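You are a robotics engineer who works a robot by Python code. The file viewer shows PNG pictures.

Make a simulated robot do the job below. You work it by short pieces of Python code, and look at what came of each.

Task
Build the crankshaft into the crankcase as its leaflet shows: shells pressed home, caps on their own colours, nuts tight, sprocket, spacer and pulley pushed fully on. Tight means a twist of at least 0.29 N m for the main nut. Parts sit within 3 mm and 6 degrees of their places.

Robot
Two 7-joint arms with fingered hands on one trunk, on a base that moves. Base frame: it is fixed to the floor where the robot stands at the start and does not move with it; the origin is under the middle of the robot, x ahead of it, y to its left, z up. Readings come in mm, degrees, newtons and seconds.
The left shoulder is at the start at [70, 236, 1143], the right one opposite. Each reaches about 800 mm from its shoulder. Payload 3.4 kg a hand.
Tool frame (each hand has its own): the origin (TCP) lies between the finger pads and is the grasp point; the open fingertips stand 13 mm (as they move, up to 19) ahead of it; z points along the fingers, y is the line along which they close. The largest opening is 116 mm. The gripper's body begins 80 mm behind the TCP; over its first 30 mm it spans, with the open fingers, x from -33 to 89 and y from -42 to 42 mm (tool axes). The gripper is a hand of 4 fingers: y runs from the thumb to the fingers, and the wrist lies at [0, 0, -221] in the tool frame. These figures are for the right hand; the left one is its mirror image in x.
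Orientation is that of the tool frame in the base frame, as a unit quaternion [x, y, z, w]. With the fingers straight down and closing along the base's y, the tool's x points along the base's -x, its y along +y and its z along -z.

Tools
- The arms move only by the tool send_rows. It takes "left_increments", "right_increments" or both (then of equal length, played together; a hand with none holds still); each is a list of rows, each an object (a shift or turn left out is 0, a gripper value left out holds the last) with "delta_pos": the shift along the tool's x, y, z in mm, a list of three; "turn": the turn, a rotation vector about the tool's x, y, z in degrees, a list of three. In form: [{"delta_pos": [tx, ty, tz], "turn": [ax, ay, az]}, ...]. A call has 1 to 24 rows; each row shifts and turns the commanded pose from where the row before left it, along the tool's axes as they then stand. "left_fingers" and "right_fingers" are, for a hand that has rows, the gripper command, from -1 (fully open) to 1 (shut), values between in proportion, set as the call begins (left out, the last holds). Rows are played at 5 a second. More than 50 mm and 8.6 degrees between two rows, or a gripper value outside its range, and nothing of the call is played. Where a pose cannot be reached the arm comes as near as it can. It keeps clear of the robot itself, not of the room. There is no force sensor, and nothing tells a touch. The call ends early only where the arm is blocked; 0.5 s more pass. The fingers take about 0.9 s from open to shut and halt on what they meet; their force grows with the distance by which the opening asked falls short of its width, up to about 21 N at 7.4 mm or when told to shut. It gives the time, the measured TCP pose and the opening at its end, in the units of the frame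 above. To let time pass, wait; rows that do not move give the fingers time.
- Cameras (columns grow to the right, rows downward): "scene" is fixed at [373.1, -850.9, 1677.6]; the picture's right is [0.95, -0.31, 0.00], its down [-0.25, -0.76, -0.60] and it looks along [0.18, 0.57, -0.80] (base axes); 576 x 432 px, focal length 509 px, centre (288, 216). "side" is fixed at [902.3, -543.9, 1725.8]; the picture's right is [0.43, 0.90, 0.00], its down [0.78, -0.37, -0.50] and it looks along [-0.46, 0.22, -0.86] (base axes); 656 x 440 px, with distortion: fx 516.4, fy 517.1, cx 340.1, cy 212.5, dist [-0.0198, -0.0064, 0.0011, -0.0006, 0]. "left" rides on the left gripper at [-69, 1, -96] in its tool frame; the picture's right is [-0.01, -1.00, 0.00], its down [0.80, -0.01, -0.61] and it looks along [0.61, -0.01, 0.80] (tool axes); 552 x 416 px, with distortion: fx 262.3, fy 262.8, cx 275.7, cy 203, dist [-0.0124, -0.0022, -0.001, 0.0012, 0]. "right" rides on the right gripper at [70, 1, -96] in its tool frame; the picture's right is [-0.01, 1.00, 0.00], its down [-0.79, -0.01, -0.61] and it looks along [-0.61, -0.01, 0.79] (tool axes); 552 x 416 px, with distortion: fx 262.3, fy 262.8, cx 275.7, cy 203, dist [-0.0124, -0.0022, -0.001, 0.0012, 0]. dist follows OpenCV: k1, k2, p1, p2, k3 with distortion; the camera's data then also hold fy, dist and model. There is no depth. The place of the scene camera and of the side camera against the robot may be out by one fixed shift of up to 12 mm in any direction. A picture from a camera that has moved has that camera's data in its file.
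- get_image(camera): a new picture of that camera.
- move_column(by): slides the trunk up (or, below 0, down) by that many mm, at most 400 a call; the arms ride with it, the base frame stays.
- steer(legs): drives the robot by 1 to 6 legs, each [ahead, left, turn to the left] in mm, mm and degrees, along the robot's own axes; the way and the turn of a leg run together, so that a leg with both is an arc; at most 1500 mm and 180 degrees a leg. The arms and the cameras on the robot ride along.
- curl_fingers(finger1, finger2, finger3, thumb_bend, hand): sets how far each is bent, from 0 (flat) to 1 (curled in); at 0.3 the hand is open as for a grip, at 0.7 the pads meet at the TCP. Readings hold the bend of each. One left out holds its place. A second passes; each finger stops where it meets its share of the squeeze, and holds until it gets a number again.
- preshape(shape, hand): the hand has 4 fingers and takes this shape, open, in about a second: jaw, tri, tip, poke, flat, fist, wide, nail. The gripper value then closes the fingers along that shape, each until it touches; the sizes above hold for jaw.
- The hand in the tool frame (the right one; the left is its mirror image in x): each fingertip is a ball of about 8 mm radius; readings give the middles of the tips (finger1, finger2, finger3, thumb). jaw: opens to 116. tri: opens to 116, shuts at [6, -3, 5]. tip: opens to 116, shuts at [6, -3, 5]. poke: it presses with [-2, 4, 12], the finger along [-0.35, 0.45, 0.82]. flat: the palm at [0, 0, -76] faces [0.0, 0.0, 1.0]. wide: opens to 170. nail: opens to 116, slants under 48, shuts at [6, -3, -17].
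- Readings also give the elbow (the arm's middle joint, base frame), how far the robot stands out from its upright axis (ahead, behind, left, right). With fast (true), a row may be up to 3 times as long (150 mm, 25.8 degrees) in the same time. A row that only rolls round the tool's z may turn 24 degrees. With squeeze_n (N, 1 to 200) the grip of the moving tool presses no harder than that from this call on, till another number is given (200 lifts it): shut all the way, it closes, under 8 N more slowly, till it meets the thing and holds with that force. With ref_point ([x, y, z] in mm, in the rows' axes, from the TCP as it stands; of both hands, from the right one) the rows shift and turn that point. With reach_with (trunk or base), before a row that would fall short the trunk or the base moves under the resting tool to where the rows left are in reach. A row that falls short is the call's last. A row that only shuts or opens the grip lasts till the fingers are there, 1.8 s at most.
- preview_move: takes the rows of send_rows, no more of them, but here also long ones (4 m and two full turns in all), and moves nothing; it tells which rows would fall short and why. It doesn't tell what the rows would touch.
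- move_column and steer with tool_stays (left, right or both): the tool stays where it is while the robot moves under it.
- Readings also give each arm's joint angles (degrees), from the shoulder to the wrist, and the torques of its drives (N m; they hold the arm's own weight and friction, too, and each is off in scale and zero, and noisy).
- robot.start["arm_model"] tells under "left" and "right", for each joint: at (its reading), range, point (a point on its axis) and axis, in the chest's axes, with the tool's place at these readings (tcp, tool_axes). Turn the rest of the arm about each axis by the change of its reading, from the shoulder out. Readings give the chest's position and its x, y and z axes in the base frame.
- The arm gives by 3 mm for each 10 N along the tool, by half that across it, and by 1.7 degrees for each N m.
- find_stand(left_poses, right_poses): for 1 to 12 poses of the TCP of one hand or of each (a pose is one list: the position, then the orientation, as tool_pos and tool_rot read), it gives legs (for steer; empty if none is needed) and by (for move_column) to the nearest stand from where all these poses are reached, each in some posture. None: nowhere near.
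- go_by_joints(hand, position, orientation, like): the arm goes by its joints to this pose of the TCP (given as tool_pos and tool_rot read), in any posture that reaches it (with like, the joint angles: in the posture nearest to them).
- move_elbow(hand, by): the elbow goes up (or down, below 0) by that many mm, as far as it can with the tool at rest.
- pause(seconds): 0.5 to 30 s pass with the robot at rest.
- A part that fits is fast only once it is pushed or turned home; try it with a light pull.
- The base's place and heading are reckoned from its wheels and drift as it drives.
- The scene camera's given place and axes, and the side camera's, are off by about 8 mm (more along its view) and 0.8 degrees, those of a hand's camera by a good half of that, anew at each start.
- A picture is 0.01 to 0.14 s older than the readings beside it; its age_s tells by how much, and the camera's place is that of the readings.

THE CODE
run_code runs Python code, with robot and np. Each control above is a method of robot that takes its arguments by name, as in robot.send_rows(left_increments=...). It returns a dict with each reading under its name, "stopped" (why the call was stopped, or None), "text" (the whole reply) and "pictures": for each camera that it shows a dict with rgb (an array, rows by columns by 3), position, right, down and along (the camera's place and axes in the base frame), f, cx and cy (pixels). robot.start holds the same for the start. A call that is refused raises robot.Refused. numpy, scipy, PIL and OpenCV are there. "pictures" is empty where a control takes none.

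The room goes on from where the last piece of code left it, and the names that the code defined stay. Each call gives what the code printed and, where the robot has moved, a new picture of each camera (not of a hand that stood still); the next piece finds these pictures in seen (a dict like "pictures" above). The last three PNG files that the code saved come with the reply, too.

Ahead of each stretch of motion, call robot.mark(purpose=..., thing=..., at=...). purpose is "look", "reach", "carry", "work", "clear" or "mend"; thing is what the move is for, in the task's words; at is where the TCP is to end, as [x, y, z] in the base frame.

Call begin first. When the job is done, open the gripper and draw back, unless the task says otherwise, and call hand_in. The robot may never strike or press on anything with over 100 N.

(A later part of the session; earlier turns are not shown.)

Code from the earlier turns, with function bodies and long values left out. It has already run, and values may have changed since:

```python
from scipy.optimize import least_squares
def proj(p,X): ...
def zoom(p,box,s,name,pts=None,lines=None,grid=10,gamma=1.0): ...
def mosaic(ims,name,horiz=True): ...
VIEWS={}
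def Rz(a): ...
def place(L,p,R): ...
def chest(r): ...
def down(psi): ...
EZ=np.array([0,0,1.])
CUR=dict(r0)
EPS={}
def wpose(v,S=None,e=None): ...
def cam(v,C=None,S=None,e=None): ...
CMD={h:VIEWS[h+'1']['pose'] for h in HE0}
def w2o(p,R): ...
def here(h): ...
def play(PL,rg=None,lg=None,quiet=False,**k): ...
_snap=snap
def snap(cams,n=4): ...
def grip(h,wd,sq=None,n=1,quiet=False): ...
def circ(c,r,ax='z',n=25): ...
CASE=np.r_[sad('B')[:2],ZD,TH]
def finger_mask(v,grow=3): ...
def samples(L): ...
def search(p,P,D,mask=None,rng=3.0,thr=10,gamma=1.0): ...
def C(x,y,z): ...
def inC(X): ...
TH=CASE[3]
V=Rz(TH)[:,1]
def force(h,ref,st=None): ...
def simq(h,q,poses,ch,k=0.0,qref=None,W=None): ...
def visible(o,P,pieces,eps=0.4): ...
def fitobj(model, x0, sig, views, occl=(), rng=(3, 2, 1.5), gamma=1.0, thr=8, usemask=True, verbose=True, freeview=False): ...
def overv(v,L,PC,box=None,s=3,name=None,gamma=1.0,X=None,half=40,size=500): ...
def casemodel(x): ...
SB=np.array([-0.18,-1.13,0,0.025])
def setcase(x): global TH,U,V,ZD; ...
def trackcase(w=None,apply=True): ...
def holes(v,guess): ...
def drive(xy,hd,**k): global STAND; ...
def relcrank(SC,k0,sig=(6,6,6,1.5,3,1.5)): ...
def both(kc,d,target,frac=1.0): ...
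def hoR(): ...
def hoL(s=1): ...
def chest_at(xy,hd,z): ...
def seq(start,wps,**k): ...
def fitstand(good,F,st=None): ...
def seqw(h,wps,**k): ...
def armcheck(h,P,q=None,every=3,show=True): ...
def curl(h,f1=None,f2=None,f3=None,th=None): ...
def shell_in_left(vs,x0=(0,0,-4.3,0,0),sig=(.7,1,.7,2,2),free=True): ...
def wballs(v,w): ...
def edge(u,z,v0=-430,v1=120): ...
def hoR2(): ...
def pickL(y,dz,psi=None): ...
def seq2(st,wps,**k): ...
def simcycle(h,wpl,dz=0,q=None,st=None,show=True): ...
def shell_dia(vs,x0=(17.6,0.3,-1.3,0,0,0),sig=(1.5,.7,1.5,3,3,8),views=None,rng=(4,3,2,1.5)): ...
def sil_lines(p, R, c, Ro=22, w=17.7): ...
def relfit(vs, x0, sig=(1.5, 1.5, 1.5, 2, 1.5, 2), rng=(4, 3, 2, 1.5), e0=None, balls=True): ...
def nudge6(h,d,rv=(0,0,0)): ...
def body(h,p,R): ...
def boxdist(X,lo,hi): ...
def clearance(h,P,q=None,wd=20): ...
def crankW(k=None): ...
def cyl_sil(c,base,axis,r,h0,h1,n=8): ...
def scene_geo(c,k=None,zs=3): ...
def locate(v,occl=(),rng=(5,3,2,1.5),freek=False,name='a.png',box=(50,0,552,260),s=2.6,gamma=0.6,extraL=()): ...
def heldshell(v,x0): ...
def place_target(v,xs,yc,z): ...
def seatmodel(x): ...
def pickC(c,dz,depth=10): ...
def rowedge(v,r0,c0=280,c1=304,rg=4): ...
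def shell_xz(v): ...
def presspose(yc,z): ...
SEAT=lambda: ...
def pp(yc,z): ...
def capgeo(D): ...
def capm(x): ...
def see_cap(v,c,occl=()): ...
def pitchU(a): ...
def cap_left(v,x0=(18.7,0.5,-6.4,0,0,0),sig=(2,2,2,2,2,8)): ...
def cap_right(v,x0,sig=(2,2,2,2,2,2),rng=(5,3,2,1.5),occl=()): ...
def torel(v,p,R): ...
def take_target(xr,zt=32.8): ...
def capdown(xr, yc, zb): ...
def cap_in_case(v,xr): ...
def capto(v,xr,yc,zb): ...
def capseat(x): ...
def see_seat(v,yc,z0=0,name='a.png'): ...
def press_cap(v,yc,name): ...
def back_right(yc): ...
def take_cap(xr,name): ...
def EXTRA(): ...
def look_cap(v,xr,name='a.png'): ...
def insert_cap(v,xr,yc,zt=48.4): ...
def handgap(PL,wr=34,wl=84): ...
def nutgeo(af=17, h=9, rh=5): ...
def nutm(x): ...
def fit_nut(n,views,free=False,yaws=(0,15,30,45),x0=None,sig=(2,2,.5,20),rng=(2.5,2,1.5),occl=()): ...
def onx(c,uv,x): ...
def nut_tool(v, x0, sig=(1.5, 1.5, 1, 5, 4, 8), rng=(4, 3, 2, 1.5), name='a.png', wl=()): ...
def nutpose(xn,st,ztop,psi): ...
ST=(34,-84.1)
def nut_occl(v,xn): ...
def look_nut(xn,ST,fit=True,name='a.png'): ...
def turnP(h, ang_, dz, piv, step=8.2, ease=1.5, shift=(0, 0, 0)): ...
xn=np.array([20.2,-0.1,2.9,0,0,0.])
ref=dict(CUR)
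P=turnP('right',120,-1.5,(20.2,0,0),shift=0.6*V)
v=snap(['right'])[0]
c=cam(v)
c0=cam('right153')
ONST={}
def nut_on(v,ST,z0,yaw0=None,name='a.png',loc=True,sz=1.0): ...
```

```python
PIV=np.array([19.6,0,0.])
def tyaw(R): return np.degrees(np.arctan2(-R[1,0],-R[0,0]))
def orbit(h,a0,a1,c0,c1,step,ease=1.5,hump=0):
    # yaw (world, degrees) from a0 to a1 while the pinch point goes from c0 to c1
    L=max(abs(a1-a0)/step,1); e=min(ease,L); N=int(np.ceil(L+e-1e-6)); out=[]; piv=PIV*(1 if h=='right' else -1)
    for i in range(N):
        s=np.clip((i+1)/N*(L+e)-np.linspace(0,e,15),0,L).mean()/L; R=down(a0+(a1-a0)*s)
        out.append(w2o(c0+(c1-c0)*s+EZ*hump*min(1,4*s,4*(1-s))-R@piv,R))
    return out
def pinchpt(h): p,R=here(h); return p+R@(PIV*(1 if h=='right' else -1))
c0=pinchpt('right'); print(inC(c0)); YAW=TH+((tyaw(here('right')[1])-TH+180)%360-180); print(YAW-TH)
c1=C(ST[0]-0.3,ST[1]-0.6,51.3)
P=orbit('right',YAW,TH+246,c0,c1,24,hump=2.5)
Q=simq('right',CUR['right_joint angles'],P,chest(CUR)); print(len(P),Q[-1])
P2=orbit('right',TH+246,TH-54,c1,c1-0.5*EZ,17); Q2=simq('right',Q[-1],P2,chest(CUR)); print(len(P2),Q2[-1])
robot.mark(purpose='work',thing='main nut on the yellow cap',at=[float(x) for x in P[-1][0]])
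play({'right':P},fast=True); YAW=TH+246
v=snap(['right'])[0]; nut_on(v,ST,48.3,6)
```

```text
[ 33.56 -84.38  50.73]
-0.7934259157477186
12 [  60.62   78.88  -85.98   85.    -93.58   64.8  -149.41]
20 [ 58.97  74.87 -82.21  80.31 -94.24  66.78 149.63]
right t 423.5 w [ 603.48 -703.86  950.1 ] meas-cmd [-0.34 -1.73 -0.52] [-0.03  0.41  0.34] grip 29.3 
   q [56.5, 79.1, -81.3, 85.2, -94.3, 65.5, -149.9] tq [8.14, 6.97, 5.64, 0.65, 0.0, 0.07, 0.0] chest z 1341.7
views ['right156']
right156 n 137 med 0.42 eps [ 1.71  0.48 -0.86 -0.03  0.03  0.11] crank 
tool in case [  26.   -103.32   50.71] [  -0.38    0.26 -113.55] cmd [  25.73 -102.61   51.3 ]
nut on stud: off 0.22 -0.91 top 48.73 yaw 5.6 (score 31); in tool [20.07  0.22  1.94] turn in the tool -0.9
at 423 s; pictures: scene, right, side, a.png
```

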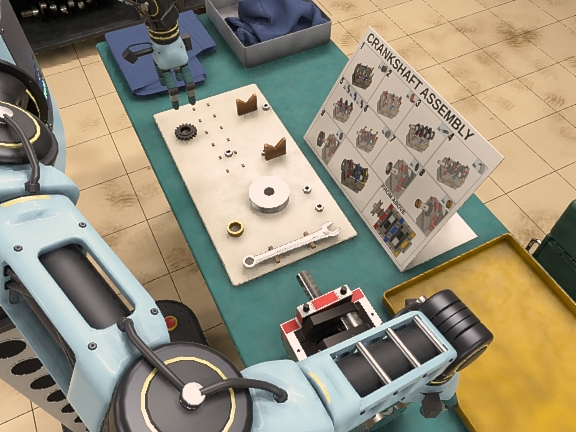

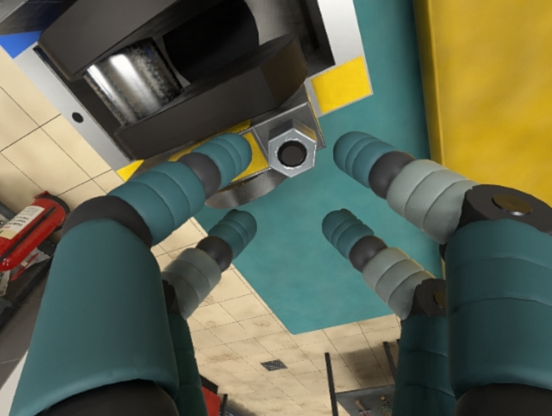

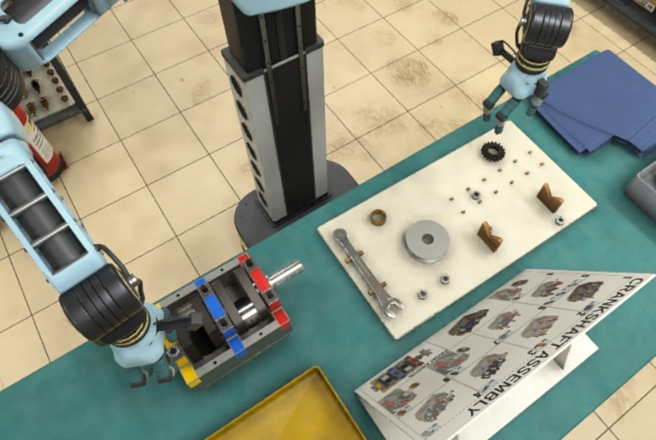

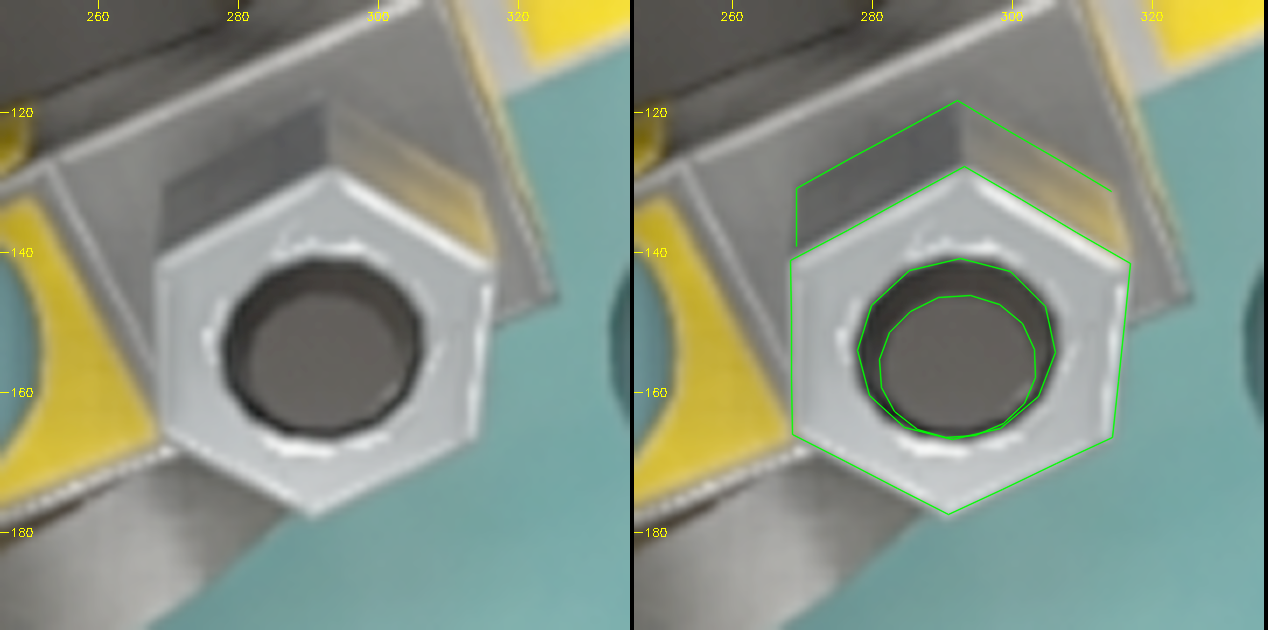

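```python
ref=dict(CUR)
P2=[CMD['right']]*3+orbit('right',TH+246,TH-54,c1,c1-0.3*EZ,17); YAW=TH-54
play({'right':P2},rg=7,squeeze_n=8,fast=True); force('right',ref); print(CUR['right_fingertips'])
v=snap(['right'])[0]; nut_on(v,ST,47.2,10)
trackcase(apply=False)
```

```text
right t 429.2 w [ 622.14 -698.9   949.7 ] meas-cmd [-0.66 -1.65 -0.62] [0.17 0.42 0.21] grip 12.6 
   q [58.6, 75.4, -81.5, 80.9, -94.3, 67.4, 149.4] tq [7.98, 4.91, 5.21, 0.72, 0.32, -0.21, 0.1] chest z 1338.4
   push on the world F [ 4.85  1.14 -4.27] M [ 0.11  0.88 -0.1 ]
[[18.6, 14.1, 3.1], [-18.6, 5.8, 1.7], [-18.4, -5.9, 1.9], [18.2, -13.1, 4.1]]
views ['right157']
right157 n 117 med 0.51 eps [ 1.38  0.84 -0.71 -0.11 -0.14 -0.29] crank 
tool in case [  45.79 -101.01   49.8 ] [ -0.14   0.27 -54.02] cmd [  45.22 -100.56   51.  ]
nut on stud: off 0.25 -0.68 top 47.29 yaw 10.5 (score 25); in tool [19.91  0.21  2.58] turn in the tool 4.5
views ['side158']
case moved [-1.91 -0.47  0.    0.54]
at 432 s; pictures: scene, right, side, a.png
```

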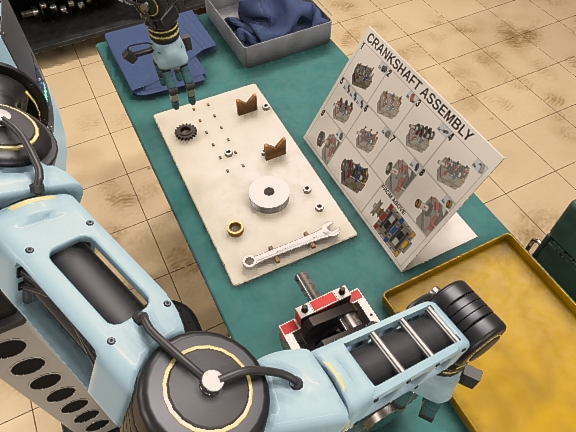

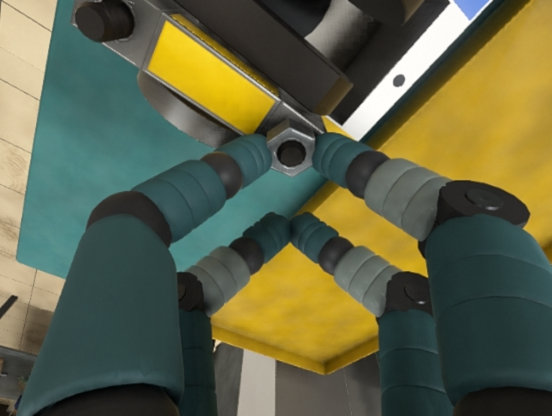

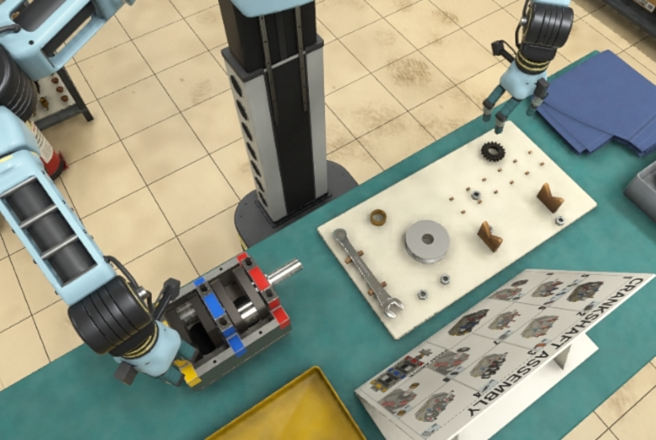

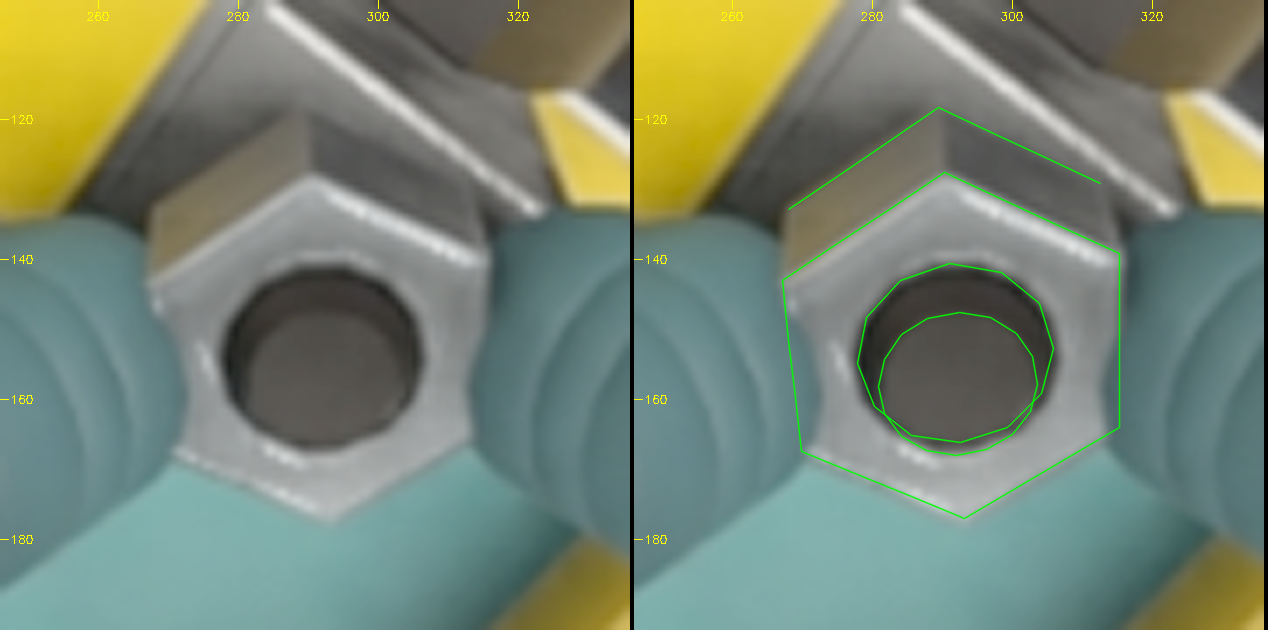

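```python
trackcase('side158')
def back(h,a1,c1,op=30,pre=2):
    global YAW
    P=[CMD[h]]*pre+orbit(h,YAW,a1,pinchpt(h),c1,24,hump=2.5); YAW=a1
    return play({h:P},fast=True,**{h[0]+'g':op})
def stroke(h,ang_,c1,sq=8,step=17,pre=3,op=7,dz=0):
    global YAW
    P=[CMD[h]]*pre+orbit(h,YAW,YAW-ang_,pinchpt(h),c1+EZ*dz,step); YAW-=ang_
    return play({h:P},fast=True,squeeze_n=sq,**{h[0]+'g':op})
c1=C(ST[0]-0.1,ST[1]-0.5,51.0)
back('right',TH+250,c1)
vs=snap(['right','side']); trackcase(vs[1]); nut_on(vs[0],ST,47.3,10)
```

```text
case moved [-1.91 -0.47  0.    0.54]
right t 439.8 w [ 604.09 -703.17  950.5 ] meas-cmd [-0.27 -0.78  0.18] [0.35 0.29 0.2 ] grip 30.6 
   q [60.9, 79.2, -86.1, 85.2, -93.3, 65.1, -154.4] tq [8.38, 5.14, 5.65, 0.08, 0.04, 0.08, 0.0] chest z 1339.4
views ['right159', 'side159']
case moved [-1.41 -0.21  0.    0.4 ]
right159 n 144 med 0.50 eps [ 1.25  0.66 -0.34 -0.05  0.12  0.08] crank 
tool in case [  29.05 -102.87   51.34] [  -0.19    0.49 -110.1 ] cmd [  27.9  -103.23   51.  ]
nut on stud: off 0.22 -1.09 top 47.58 yaw 10.8 (score 31); in tool [18.37 -1.2   3.82] turn in the tool 0.9
at 440 s; pictures: scene, right, side, a.png
```

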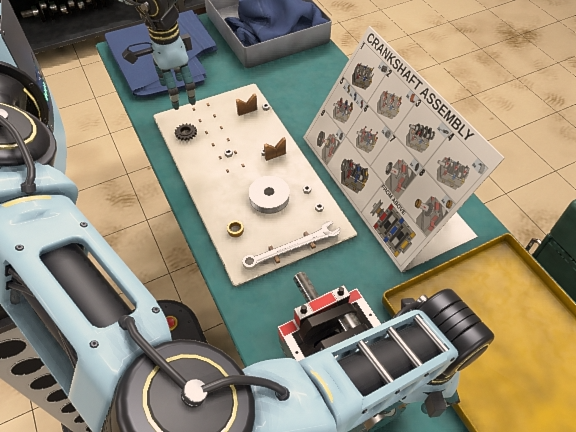

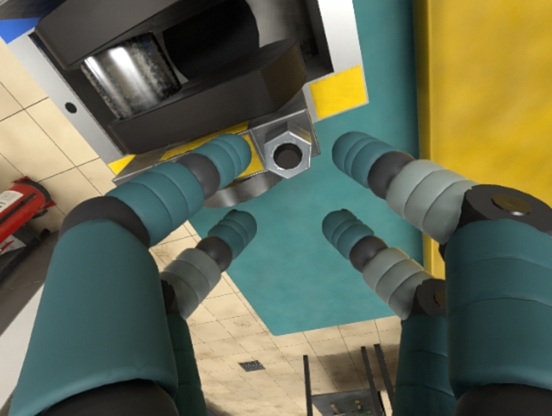

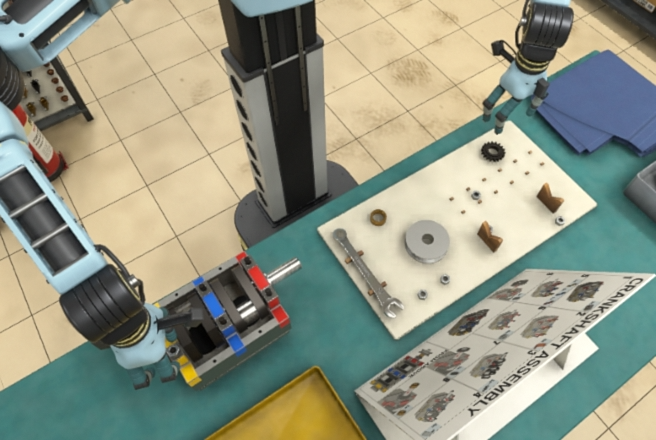

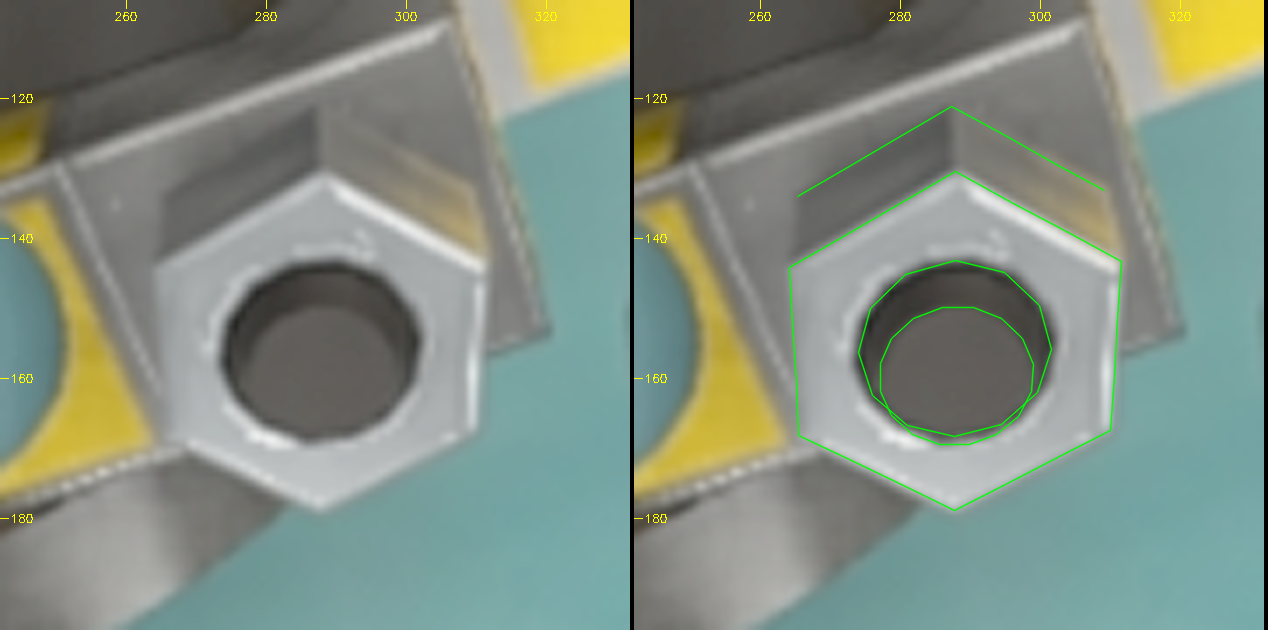

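```python
BIAS=np.array([-0.5,-0.8])
def cpt(ST,z): return C(ST[0]+BIAS[0],ST[1]+BIAS[1],z)
def cycle(h,ST,ang_,z,a1,sq=8,zn=None,yn=None,show=True,dz=0):
    ref=dict(CUR); c1=cpt(ST,z)
    stroke(h,ang_,c1,sq=sq,dz=dz); st=dict(CUR); w=_snap([h],1)[0]
    back(h,a1,c1+EZ*dz)
    force(h,ref,st); print('tips at the stroke end',st[h+'_fingertips'])
    vs=snap([h,'side']); trackcase(vs[1]); 
    c=cam(w); zoom(c,(220,90,360,220),5,'b.png',gamma=.6,grid=20)
    return nut_on(vs[0],ST,zn,yn)
cycle('right',ST,300,50.6,TH+254.5,zn=46.1,yn=None)
```

```text
right t 445.9 w [ 622.78 -695.91  949.5 ] meas-cmd [ 1.08  0.39 -0.42] [ 0.22 -0.08  0.1 ] grip 13.1 
   q [58.6, 75.7, -82.1, 81.5, -94.2, 66.4, 145.3] tq [8.16, 8.65, 5.49, -0.76, -0.63, 0.27, 0.02] chest z 1341.5
views ['right160']
right t 450.6 w [ 604.58 -704.08  949.5 ] meas-cmd [-0.22 -1.19 -0.42] [0.18 0.32 0.17] grip 30.8 
   q [58.6, 78.8, -84.1, 84.6, -93.6, 64.8, -159.4] tq [7.66, 5.67, 5.22, 0.3, -0.04, -0.05, 0.01] chest z 1340.1
   push on the world F [-6.63 -3.15  3.37] M [-0.07 -1.47 -0.02]
tips at the stroke end [[19.7, 13.7, 5.5], [-19.0, 7.0, 2.7], [-19.0, -6.0, 2.2], [19.3, -15.0, 3.7]]
views ['right161', 'side161']
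case moved [0.14 0.05 0.   0.16]
right161 n 136 med 0.51 eps [ 0.32  0.89 -0.87 -0.07  0.04 -0.01] crank 
tool in case [  27.93 -103.7    49.66] [  -0.18    0.33 -105.52] cmd [  27.83 -103.89   50.6 ]
nut on stud: off 0.12 -0.64 top 46.36 yaw 13.1 (score 28); in tool [19.91  0.91  3.33] turn in the tool -1.4
at 451 s; pictures: scene, right, side, b.png, a.png
```

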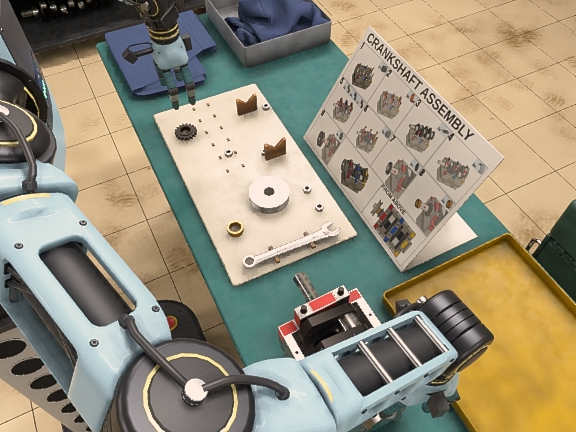

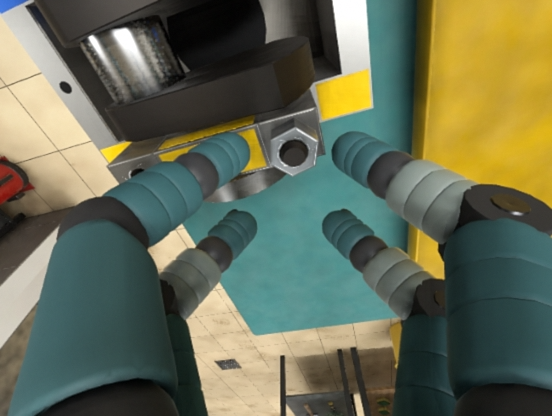

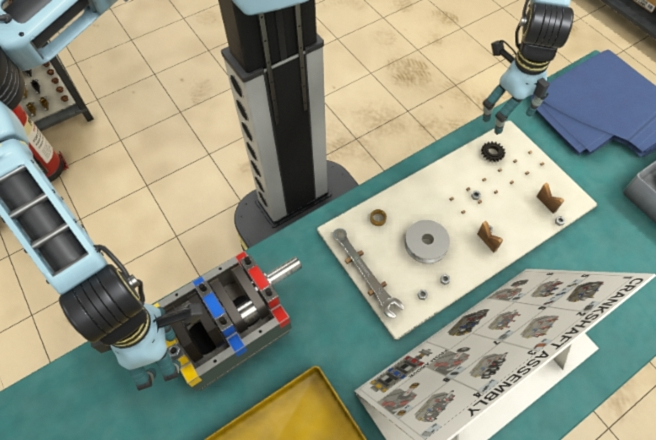

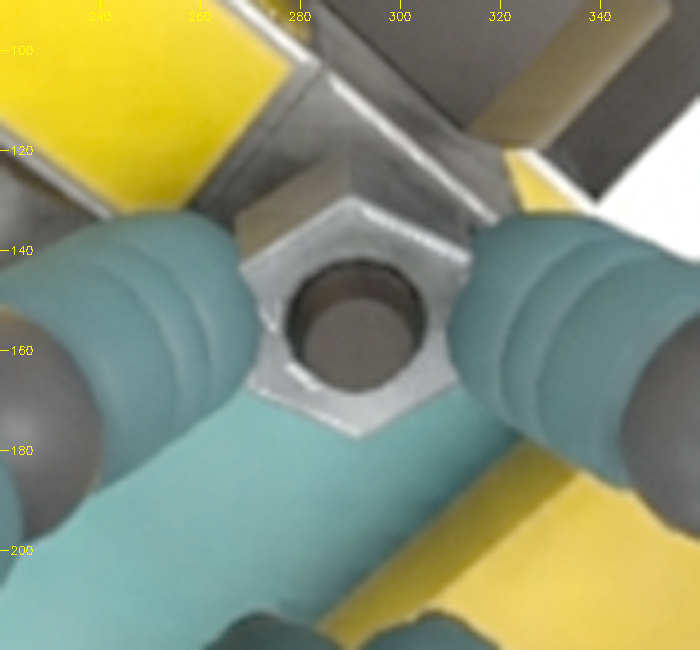

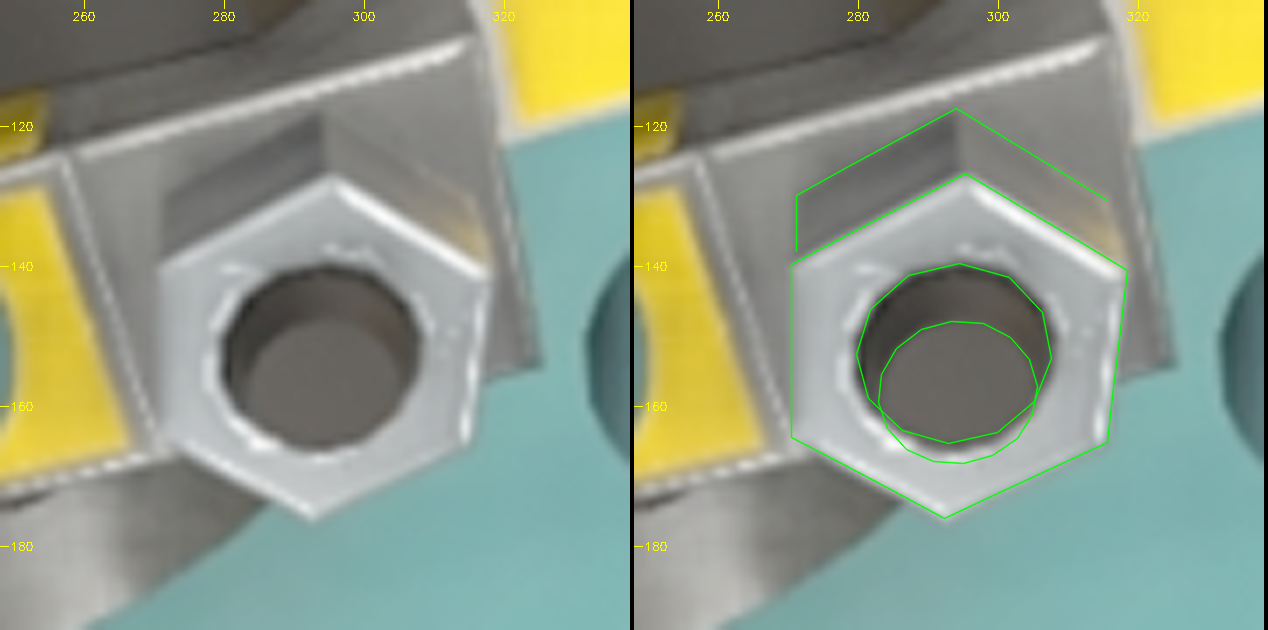

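```python
ref=dict(CUR); c1=cpt(ST,50.4)
stroke('right',300,c1,sq=8); st=dict(CUR); w=_snap(['right'],1)[0]
grip('right',30,n=2)
force('right',ref,st); print('tips at the stroke end',st['right_fingertips'])
vs=snap(['right','side']); trackcase(vs[1]); zoom(cam(w),(220,90,360,220),5,'b.png',gamma=.6,grid=20)
nut_on(vs[0],ST,45.1,None)
```

```text
right t 456.3 w [ 622.76 -697.51  948.5 ] meas-cmd [-0.31 -2.71 -1.22] [ 0.22 -0.07  0.53] grip 13.5 
   q [58.5, 75.3, -82.0, 81.1, -94.3, 66.4, 140.0] tq [8.82, 6.64, 6.01, -0.52, -0.45, -0.06, 0.07] chest z 1341.7
views ['right162']
right t 457.6 w [ 623.06 -697.91  948.8 ] meas-cmd [-0.01 -3.11 -0.92] [ 0.11 -0.03  0.53] grip 29.9 
   q [58.5, 75.4, -81.9, 81.2, -94.3, 66.5, 140.0] tq [8.4, 5.81, 5.43, 0.5, 0.05, 0.03, 0.01] chest z 1341.7
   tips [[19.0, 23.2, 5.5], [-19.3, 22.7, 4.2], [-19.4, -21.9, 5.2], [18.6, -22.5, 5.3]]
   push on the world F [ 1.79 -1.67  2.12] M [-0.09  0.26 -0.06]
tips at the stroke end [[19.0, 14.2, 5.0], [-19.1, 6.6, 2.0], [-19.0, -5.5, 1.4], [17.5, -13.8, 2.9]]
views ['right163', 'side163']
case moved [-0.74 -0.39 -0.    0.07]
right163 n 84 med 0.41 eps [ 0.88  1.43 -0.26  0.01 -0.08 -0.18] crank 
tool in case [ 47.95 -99.66  50.2 ] [  0.22   0.   -45.38] cmd [ 47.87 -98.71  50.4 ]
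nut on stud: off 0.17 -0.83 top 45.09 yaw 18.0 (score 28); in tool [20.16  0.52  5.13] turn in the tool 3.4
at 458 s; pictures: scene, right, side, b.png, a.png
```

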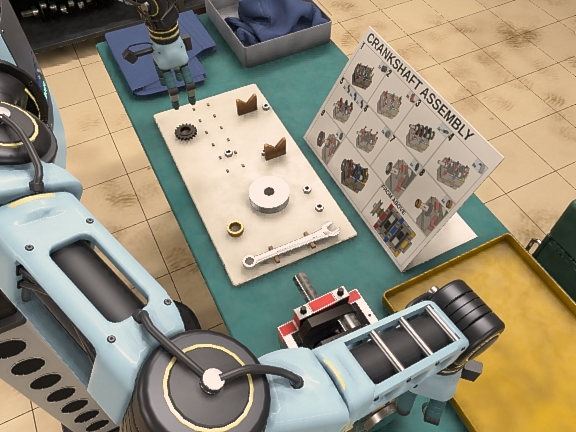

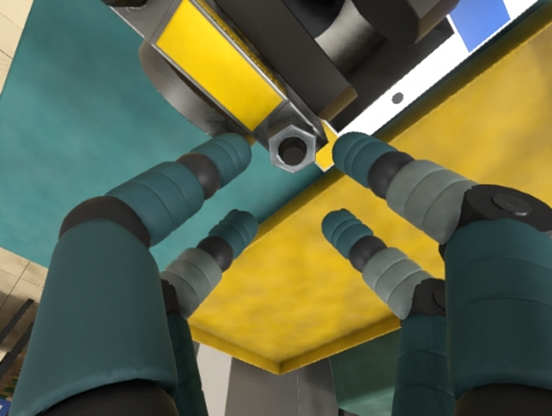

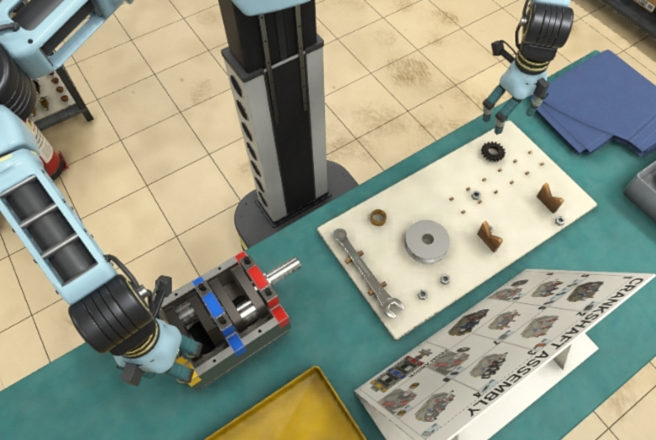

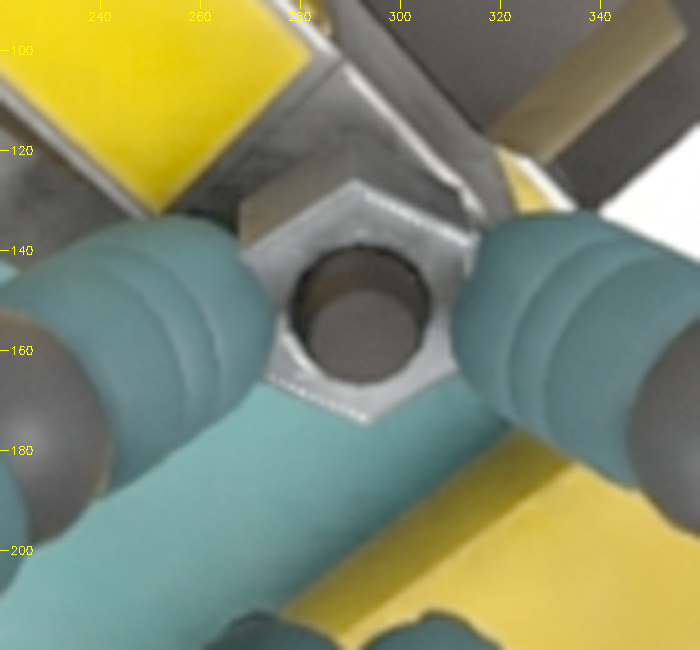

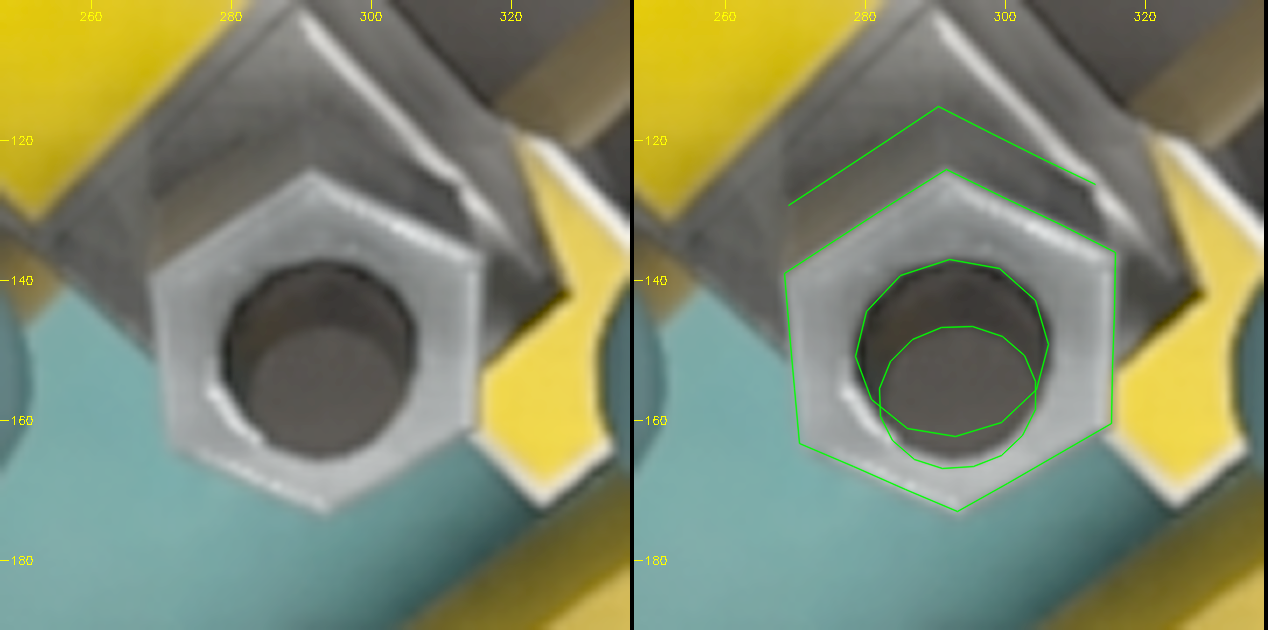

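```python
c1=cpt(ST,50.0)
back('right',TH+198,c1,pre=0); ref=dict(CUR)
rec=[]
for k in range(4):
    stroke('right',60,c1,sq=14,step=12,pre=3 if k==0 else 0,op=4); st=dict(CUR); w=_snap(['right'],1)[0]; rec.append((st,w,YAW))
    print('   J7',st['right_joint torques'][6],st['right_fingertips'])
    if st['right_joint torques'][6]>0.25: break
grip('right',30,n=3)
for st,w,y in rec: force('right',ref,st)
mosaic([zoom(cam(w),(240,100,340,200),3.2,None,gamma=.6,grid=20) for st,w,y in rec],'b.png')
vs=snap(['right','side']); trackcase(vs[1]); nut_on(vs[0],ST,44.5,None)
```

```text
right t 460.7 w [ 588.98 -695.58  950.3 ] meas-cmd [-0.24 -2.95  0.98] [0.03 0.36 0.42] grip 29.9 
   q [55.8, 81.6, -81.9, 90.3, -95.3, 64.3, -100.2] tq [7.9, 6.19, 5.57, 0.17, 0.03, 0.05, -0.01] chest z 1341.8
right t 464.1 w [ 589.14 -675.48  949.6 ] meas-cmd [-0.92 -2.44  0.28] [0.06 0.22 0.75] grip 11.9 
   q [59.0, 80.6, -85.4, 92.8, -96.5, 64.5, -36.6] tq [7.92, 5.57, 5.18, 0.78, 0.08, 0.16, 0.1] chest z 1342.9
views ['right164']
   J7 0.1 [[19.1, 13.1, 4.1], [-18.9, 5.2, 1.6], [-19.3, -5.8, 2.7], [18.3, -14.3, 3.5]]
right t 466.0 w [ 606.48 -664.6   949.8 ] meas-cmd [-0.98 -0.63  0.48] [0.16 0.16 0.58] grip 12.0 
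   q [57.5, 76.9, -82.0, 89.5, -97.2, 66.3, 23.6] tq [8.82, 4.99, 6.18, 0.59, 0.32, -0.17, 0.23] chest z 1342.9
views ['right165']
   J7 0.23 [[18.8, 13.7, 3.6], [-18.9, 5.2, 1.6], [-19.3, -5.8, 2.7], [16.8, -13.8, 4.1]]
right t 468.3 w [ 627.98 -672.87  951.9 ] meas-cmd [3.94 1.67 2.58] [ 0.39 -0.14  0.42] grip 6.7 
   q [61.8, 74.3, -84.8, 83.9, -95.2, 67.1, 80.6] tq [5.48, 6.49, 2.46, -0.41, -0.09, 1.08, -0.01] chest z 1341.0
views ['right166']
   J7 -0.01 [[18.8, 5.1, 2.1], [-18.9, 7.1, 2.8], [-19.0, -7.9, 2.8], [18.0, -6.4, 1.8]]
right t 470.7 w [ 626.98 -696.36  952.9 ] meas-cmd [ 3.83 -2.24  3.58] [ 0.08 -0.14  0.28] grip 4.9 
   q [59.4, 75.5, -82.0, 81.4, -94.3, 67.0, 136.6] tq [0.59, 5.01, -0.84, 1.91, 1.33, 2.66, 0.03] chest z 1339.1
views ['right167']
   J7 0.03 [[18.6, 8.9, 4.3], [-19.2, 9.6, 4.4], [-19.3, -10.2, 4.6], [17.9, -7.7, 4.9]]
right t 472.7 w [ 621.87 -696.9   946.7 ] meas-cmd [-1.27 -2.84 -2.62] [0.14 0.08 0.5 ] grip 32.3 
   q [58.9, 75.5, -82.4, 81.4, -94.3, 66.7, 136.5] tq [8.64, 4.82, 5.53, 1.2, 0.46, 0.11, 0.06] chest z 1340.1
   tips [[18.8, 23.8, 4.3], [-18.7, 23.1, 4.5], [-19.2, -23.1, 5.6], [18.4, -24.2, 4.3]]
   push on the world F [-1.03  2.1  -0.18] M [-0.5  -0.12 -0.11]
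   push on the world F [2.12 2.36 0.4 ] M [-0.24  0.35 -0.24]
   push on the world F [-1.54 -1.41 -5.14] M [-0.15  0.58  0.  ]
   push on the world F [-11.94   3.26  -8.08] M [-0.06  0.23 -0.04]
views ['right168', 'side168']
case moved [-2.31 -0.33 -0.    0.61]
right168 n 27 med 0.73 eps [-0.44  1.51 -0.33  0.02 -0.02 -0.14] crank 
tool in case [ 46.87 -99.88  48.06] [  0.2    0.2  -42.27] cmd [ 49.36 -98.6   50.  ]
nut on stud: off -0.91 -0.77 top 43.11 yaw 6.8 (score 8); in tool [20.27  1.82  5.03] turn in the tool -11.0
at 473 s; pictures: scene, right, side, b.png, a.png
```

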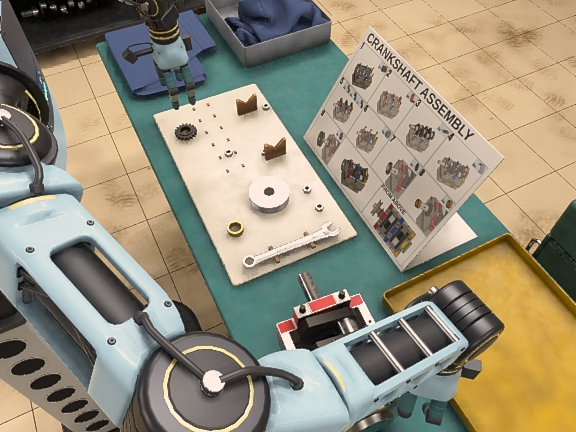

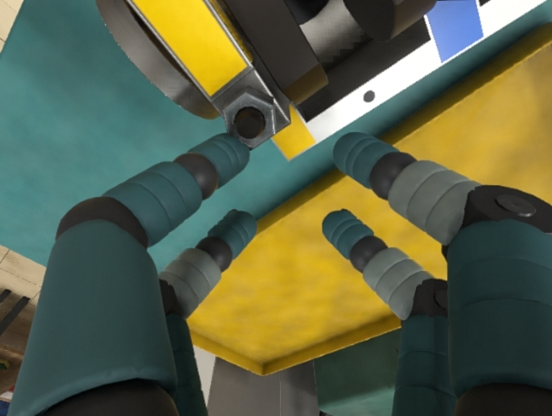

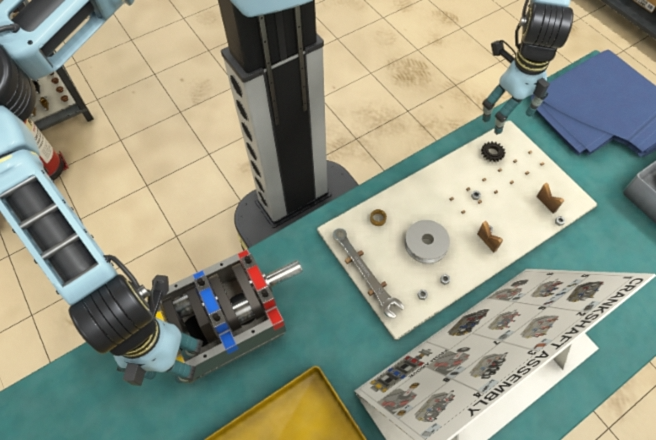

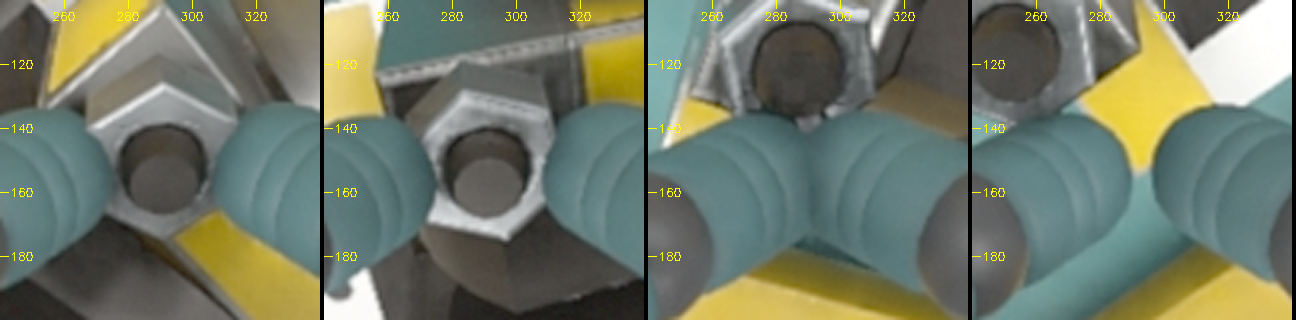

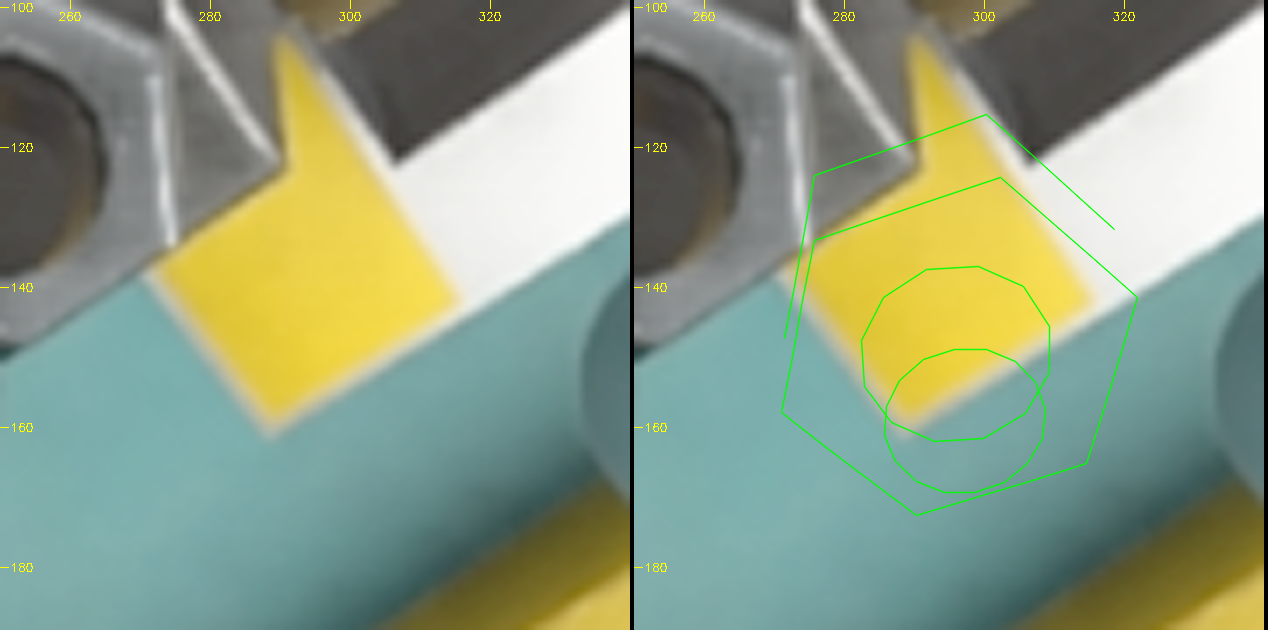

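```python
print(CASE,SB)
def casescore(x,v):
    L,PC=casemodel(x); p=cam(v); P,D=samples(L); vi=np.where(visible(p['position'],P,list(PC)))[0]; i,u,nn=search(p,P[vi],D[vi],None,1.5,10,1.0)
    return np.exp(-(((proj(p,P[vi][i])-u)*nn).sum(1)/0.5)**2).sum() if len(i) else 0
res_=[]
for dx in (-15,-10,-5):
  for dy in (-8,-3,2):
    for da in (-10,-7,-4):
        x=fitobj(casemodel,CASE+SB+[dx,dy,0,da],[5,5,.01,3],['side168'],verbose=False); res_.append((casescore(x,'side168'),x-SB))
res_.sort(key=lambda t:-t[0]); print(res_[:5])
```

```text
[ 557.19 -605.74  899.32   10.17] [-0.18 -1.13  0.    0.03]
[(np.float64(110.70765218000926), array([ 549.76, -606.93,  899.32,    3.04])), (np.float64(110.29066140922882), array([ 549.75, -606.98,  899.32,    3.01])), (np.float64(110.25888975058379), array([ 549.77, -607.01,  899.32,    3.02])), (np.float64(110.24576927679917), array([ 549.76, -607.  ,  899.32,    3.01])), (np.float64(110.1530366727812), array([ 549.77, -607.01,  899.32,    3.02]))]
at 473 s; pictures: none, as the robot has not moved
```

```python
setcase(res_[0][1]); EPS.pop('right168',None); ONST.pop(ST,None)
L,PC=scene_geo(cam('side168')['position']); overv('side168',L,PC,box=(130,230,330,410),s=5,name='b.png',gamma=.8)
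nut_on('right168',ST,44.6,None)
locate('right168',name='c.png')
for w,y in (('right164',0),('right165',0)):
    print(w, VIEWS[w]['state']['right_joint torques'])
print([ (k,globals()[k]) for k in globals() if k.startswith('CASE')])
```

```text
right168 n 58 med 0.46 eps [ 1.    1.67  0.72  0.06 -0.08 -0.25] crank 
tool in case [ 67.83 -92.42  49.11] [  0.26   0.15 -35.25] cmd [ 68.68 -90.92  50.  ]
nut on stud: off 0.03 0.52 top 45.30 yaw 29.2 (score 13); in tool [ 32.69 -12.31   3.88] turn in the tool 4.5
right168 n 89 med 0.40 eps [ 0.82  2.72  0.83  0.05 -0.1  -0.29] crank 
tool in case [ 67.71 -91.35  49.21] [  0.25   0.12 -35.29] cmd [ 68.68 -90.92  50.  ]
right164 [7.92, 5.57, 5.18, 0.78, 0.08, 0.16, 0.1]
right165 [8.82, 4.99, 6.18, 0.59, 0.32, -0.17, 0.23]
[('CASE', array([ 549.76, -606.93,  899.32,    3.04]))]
at 473 s; pictures: b.png, a.png, c.png
```

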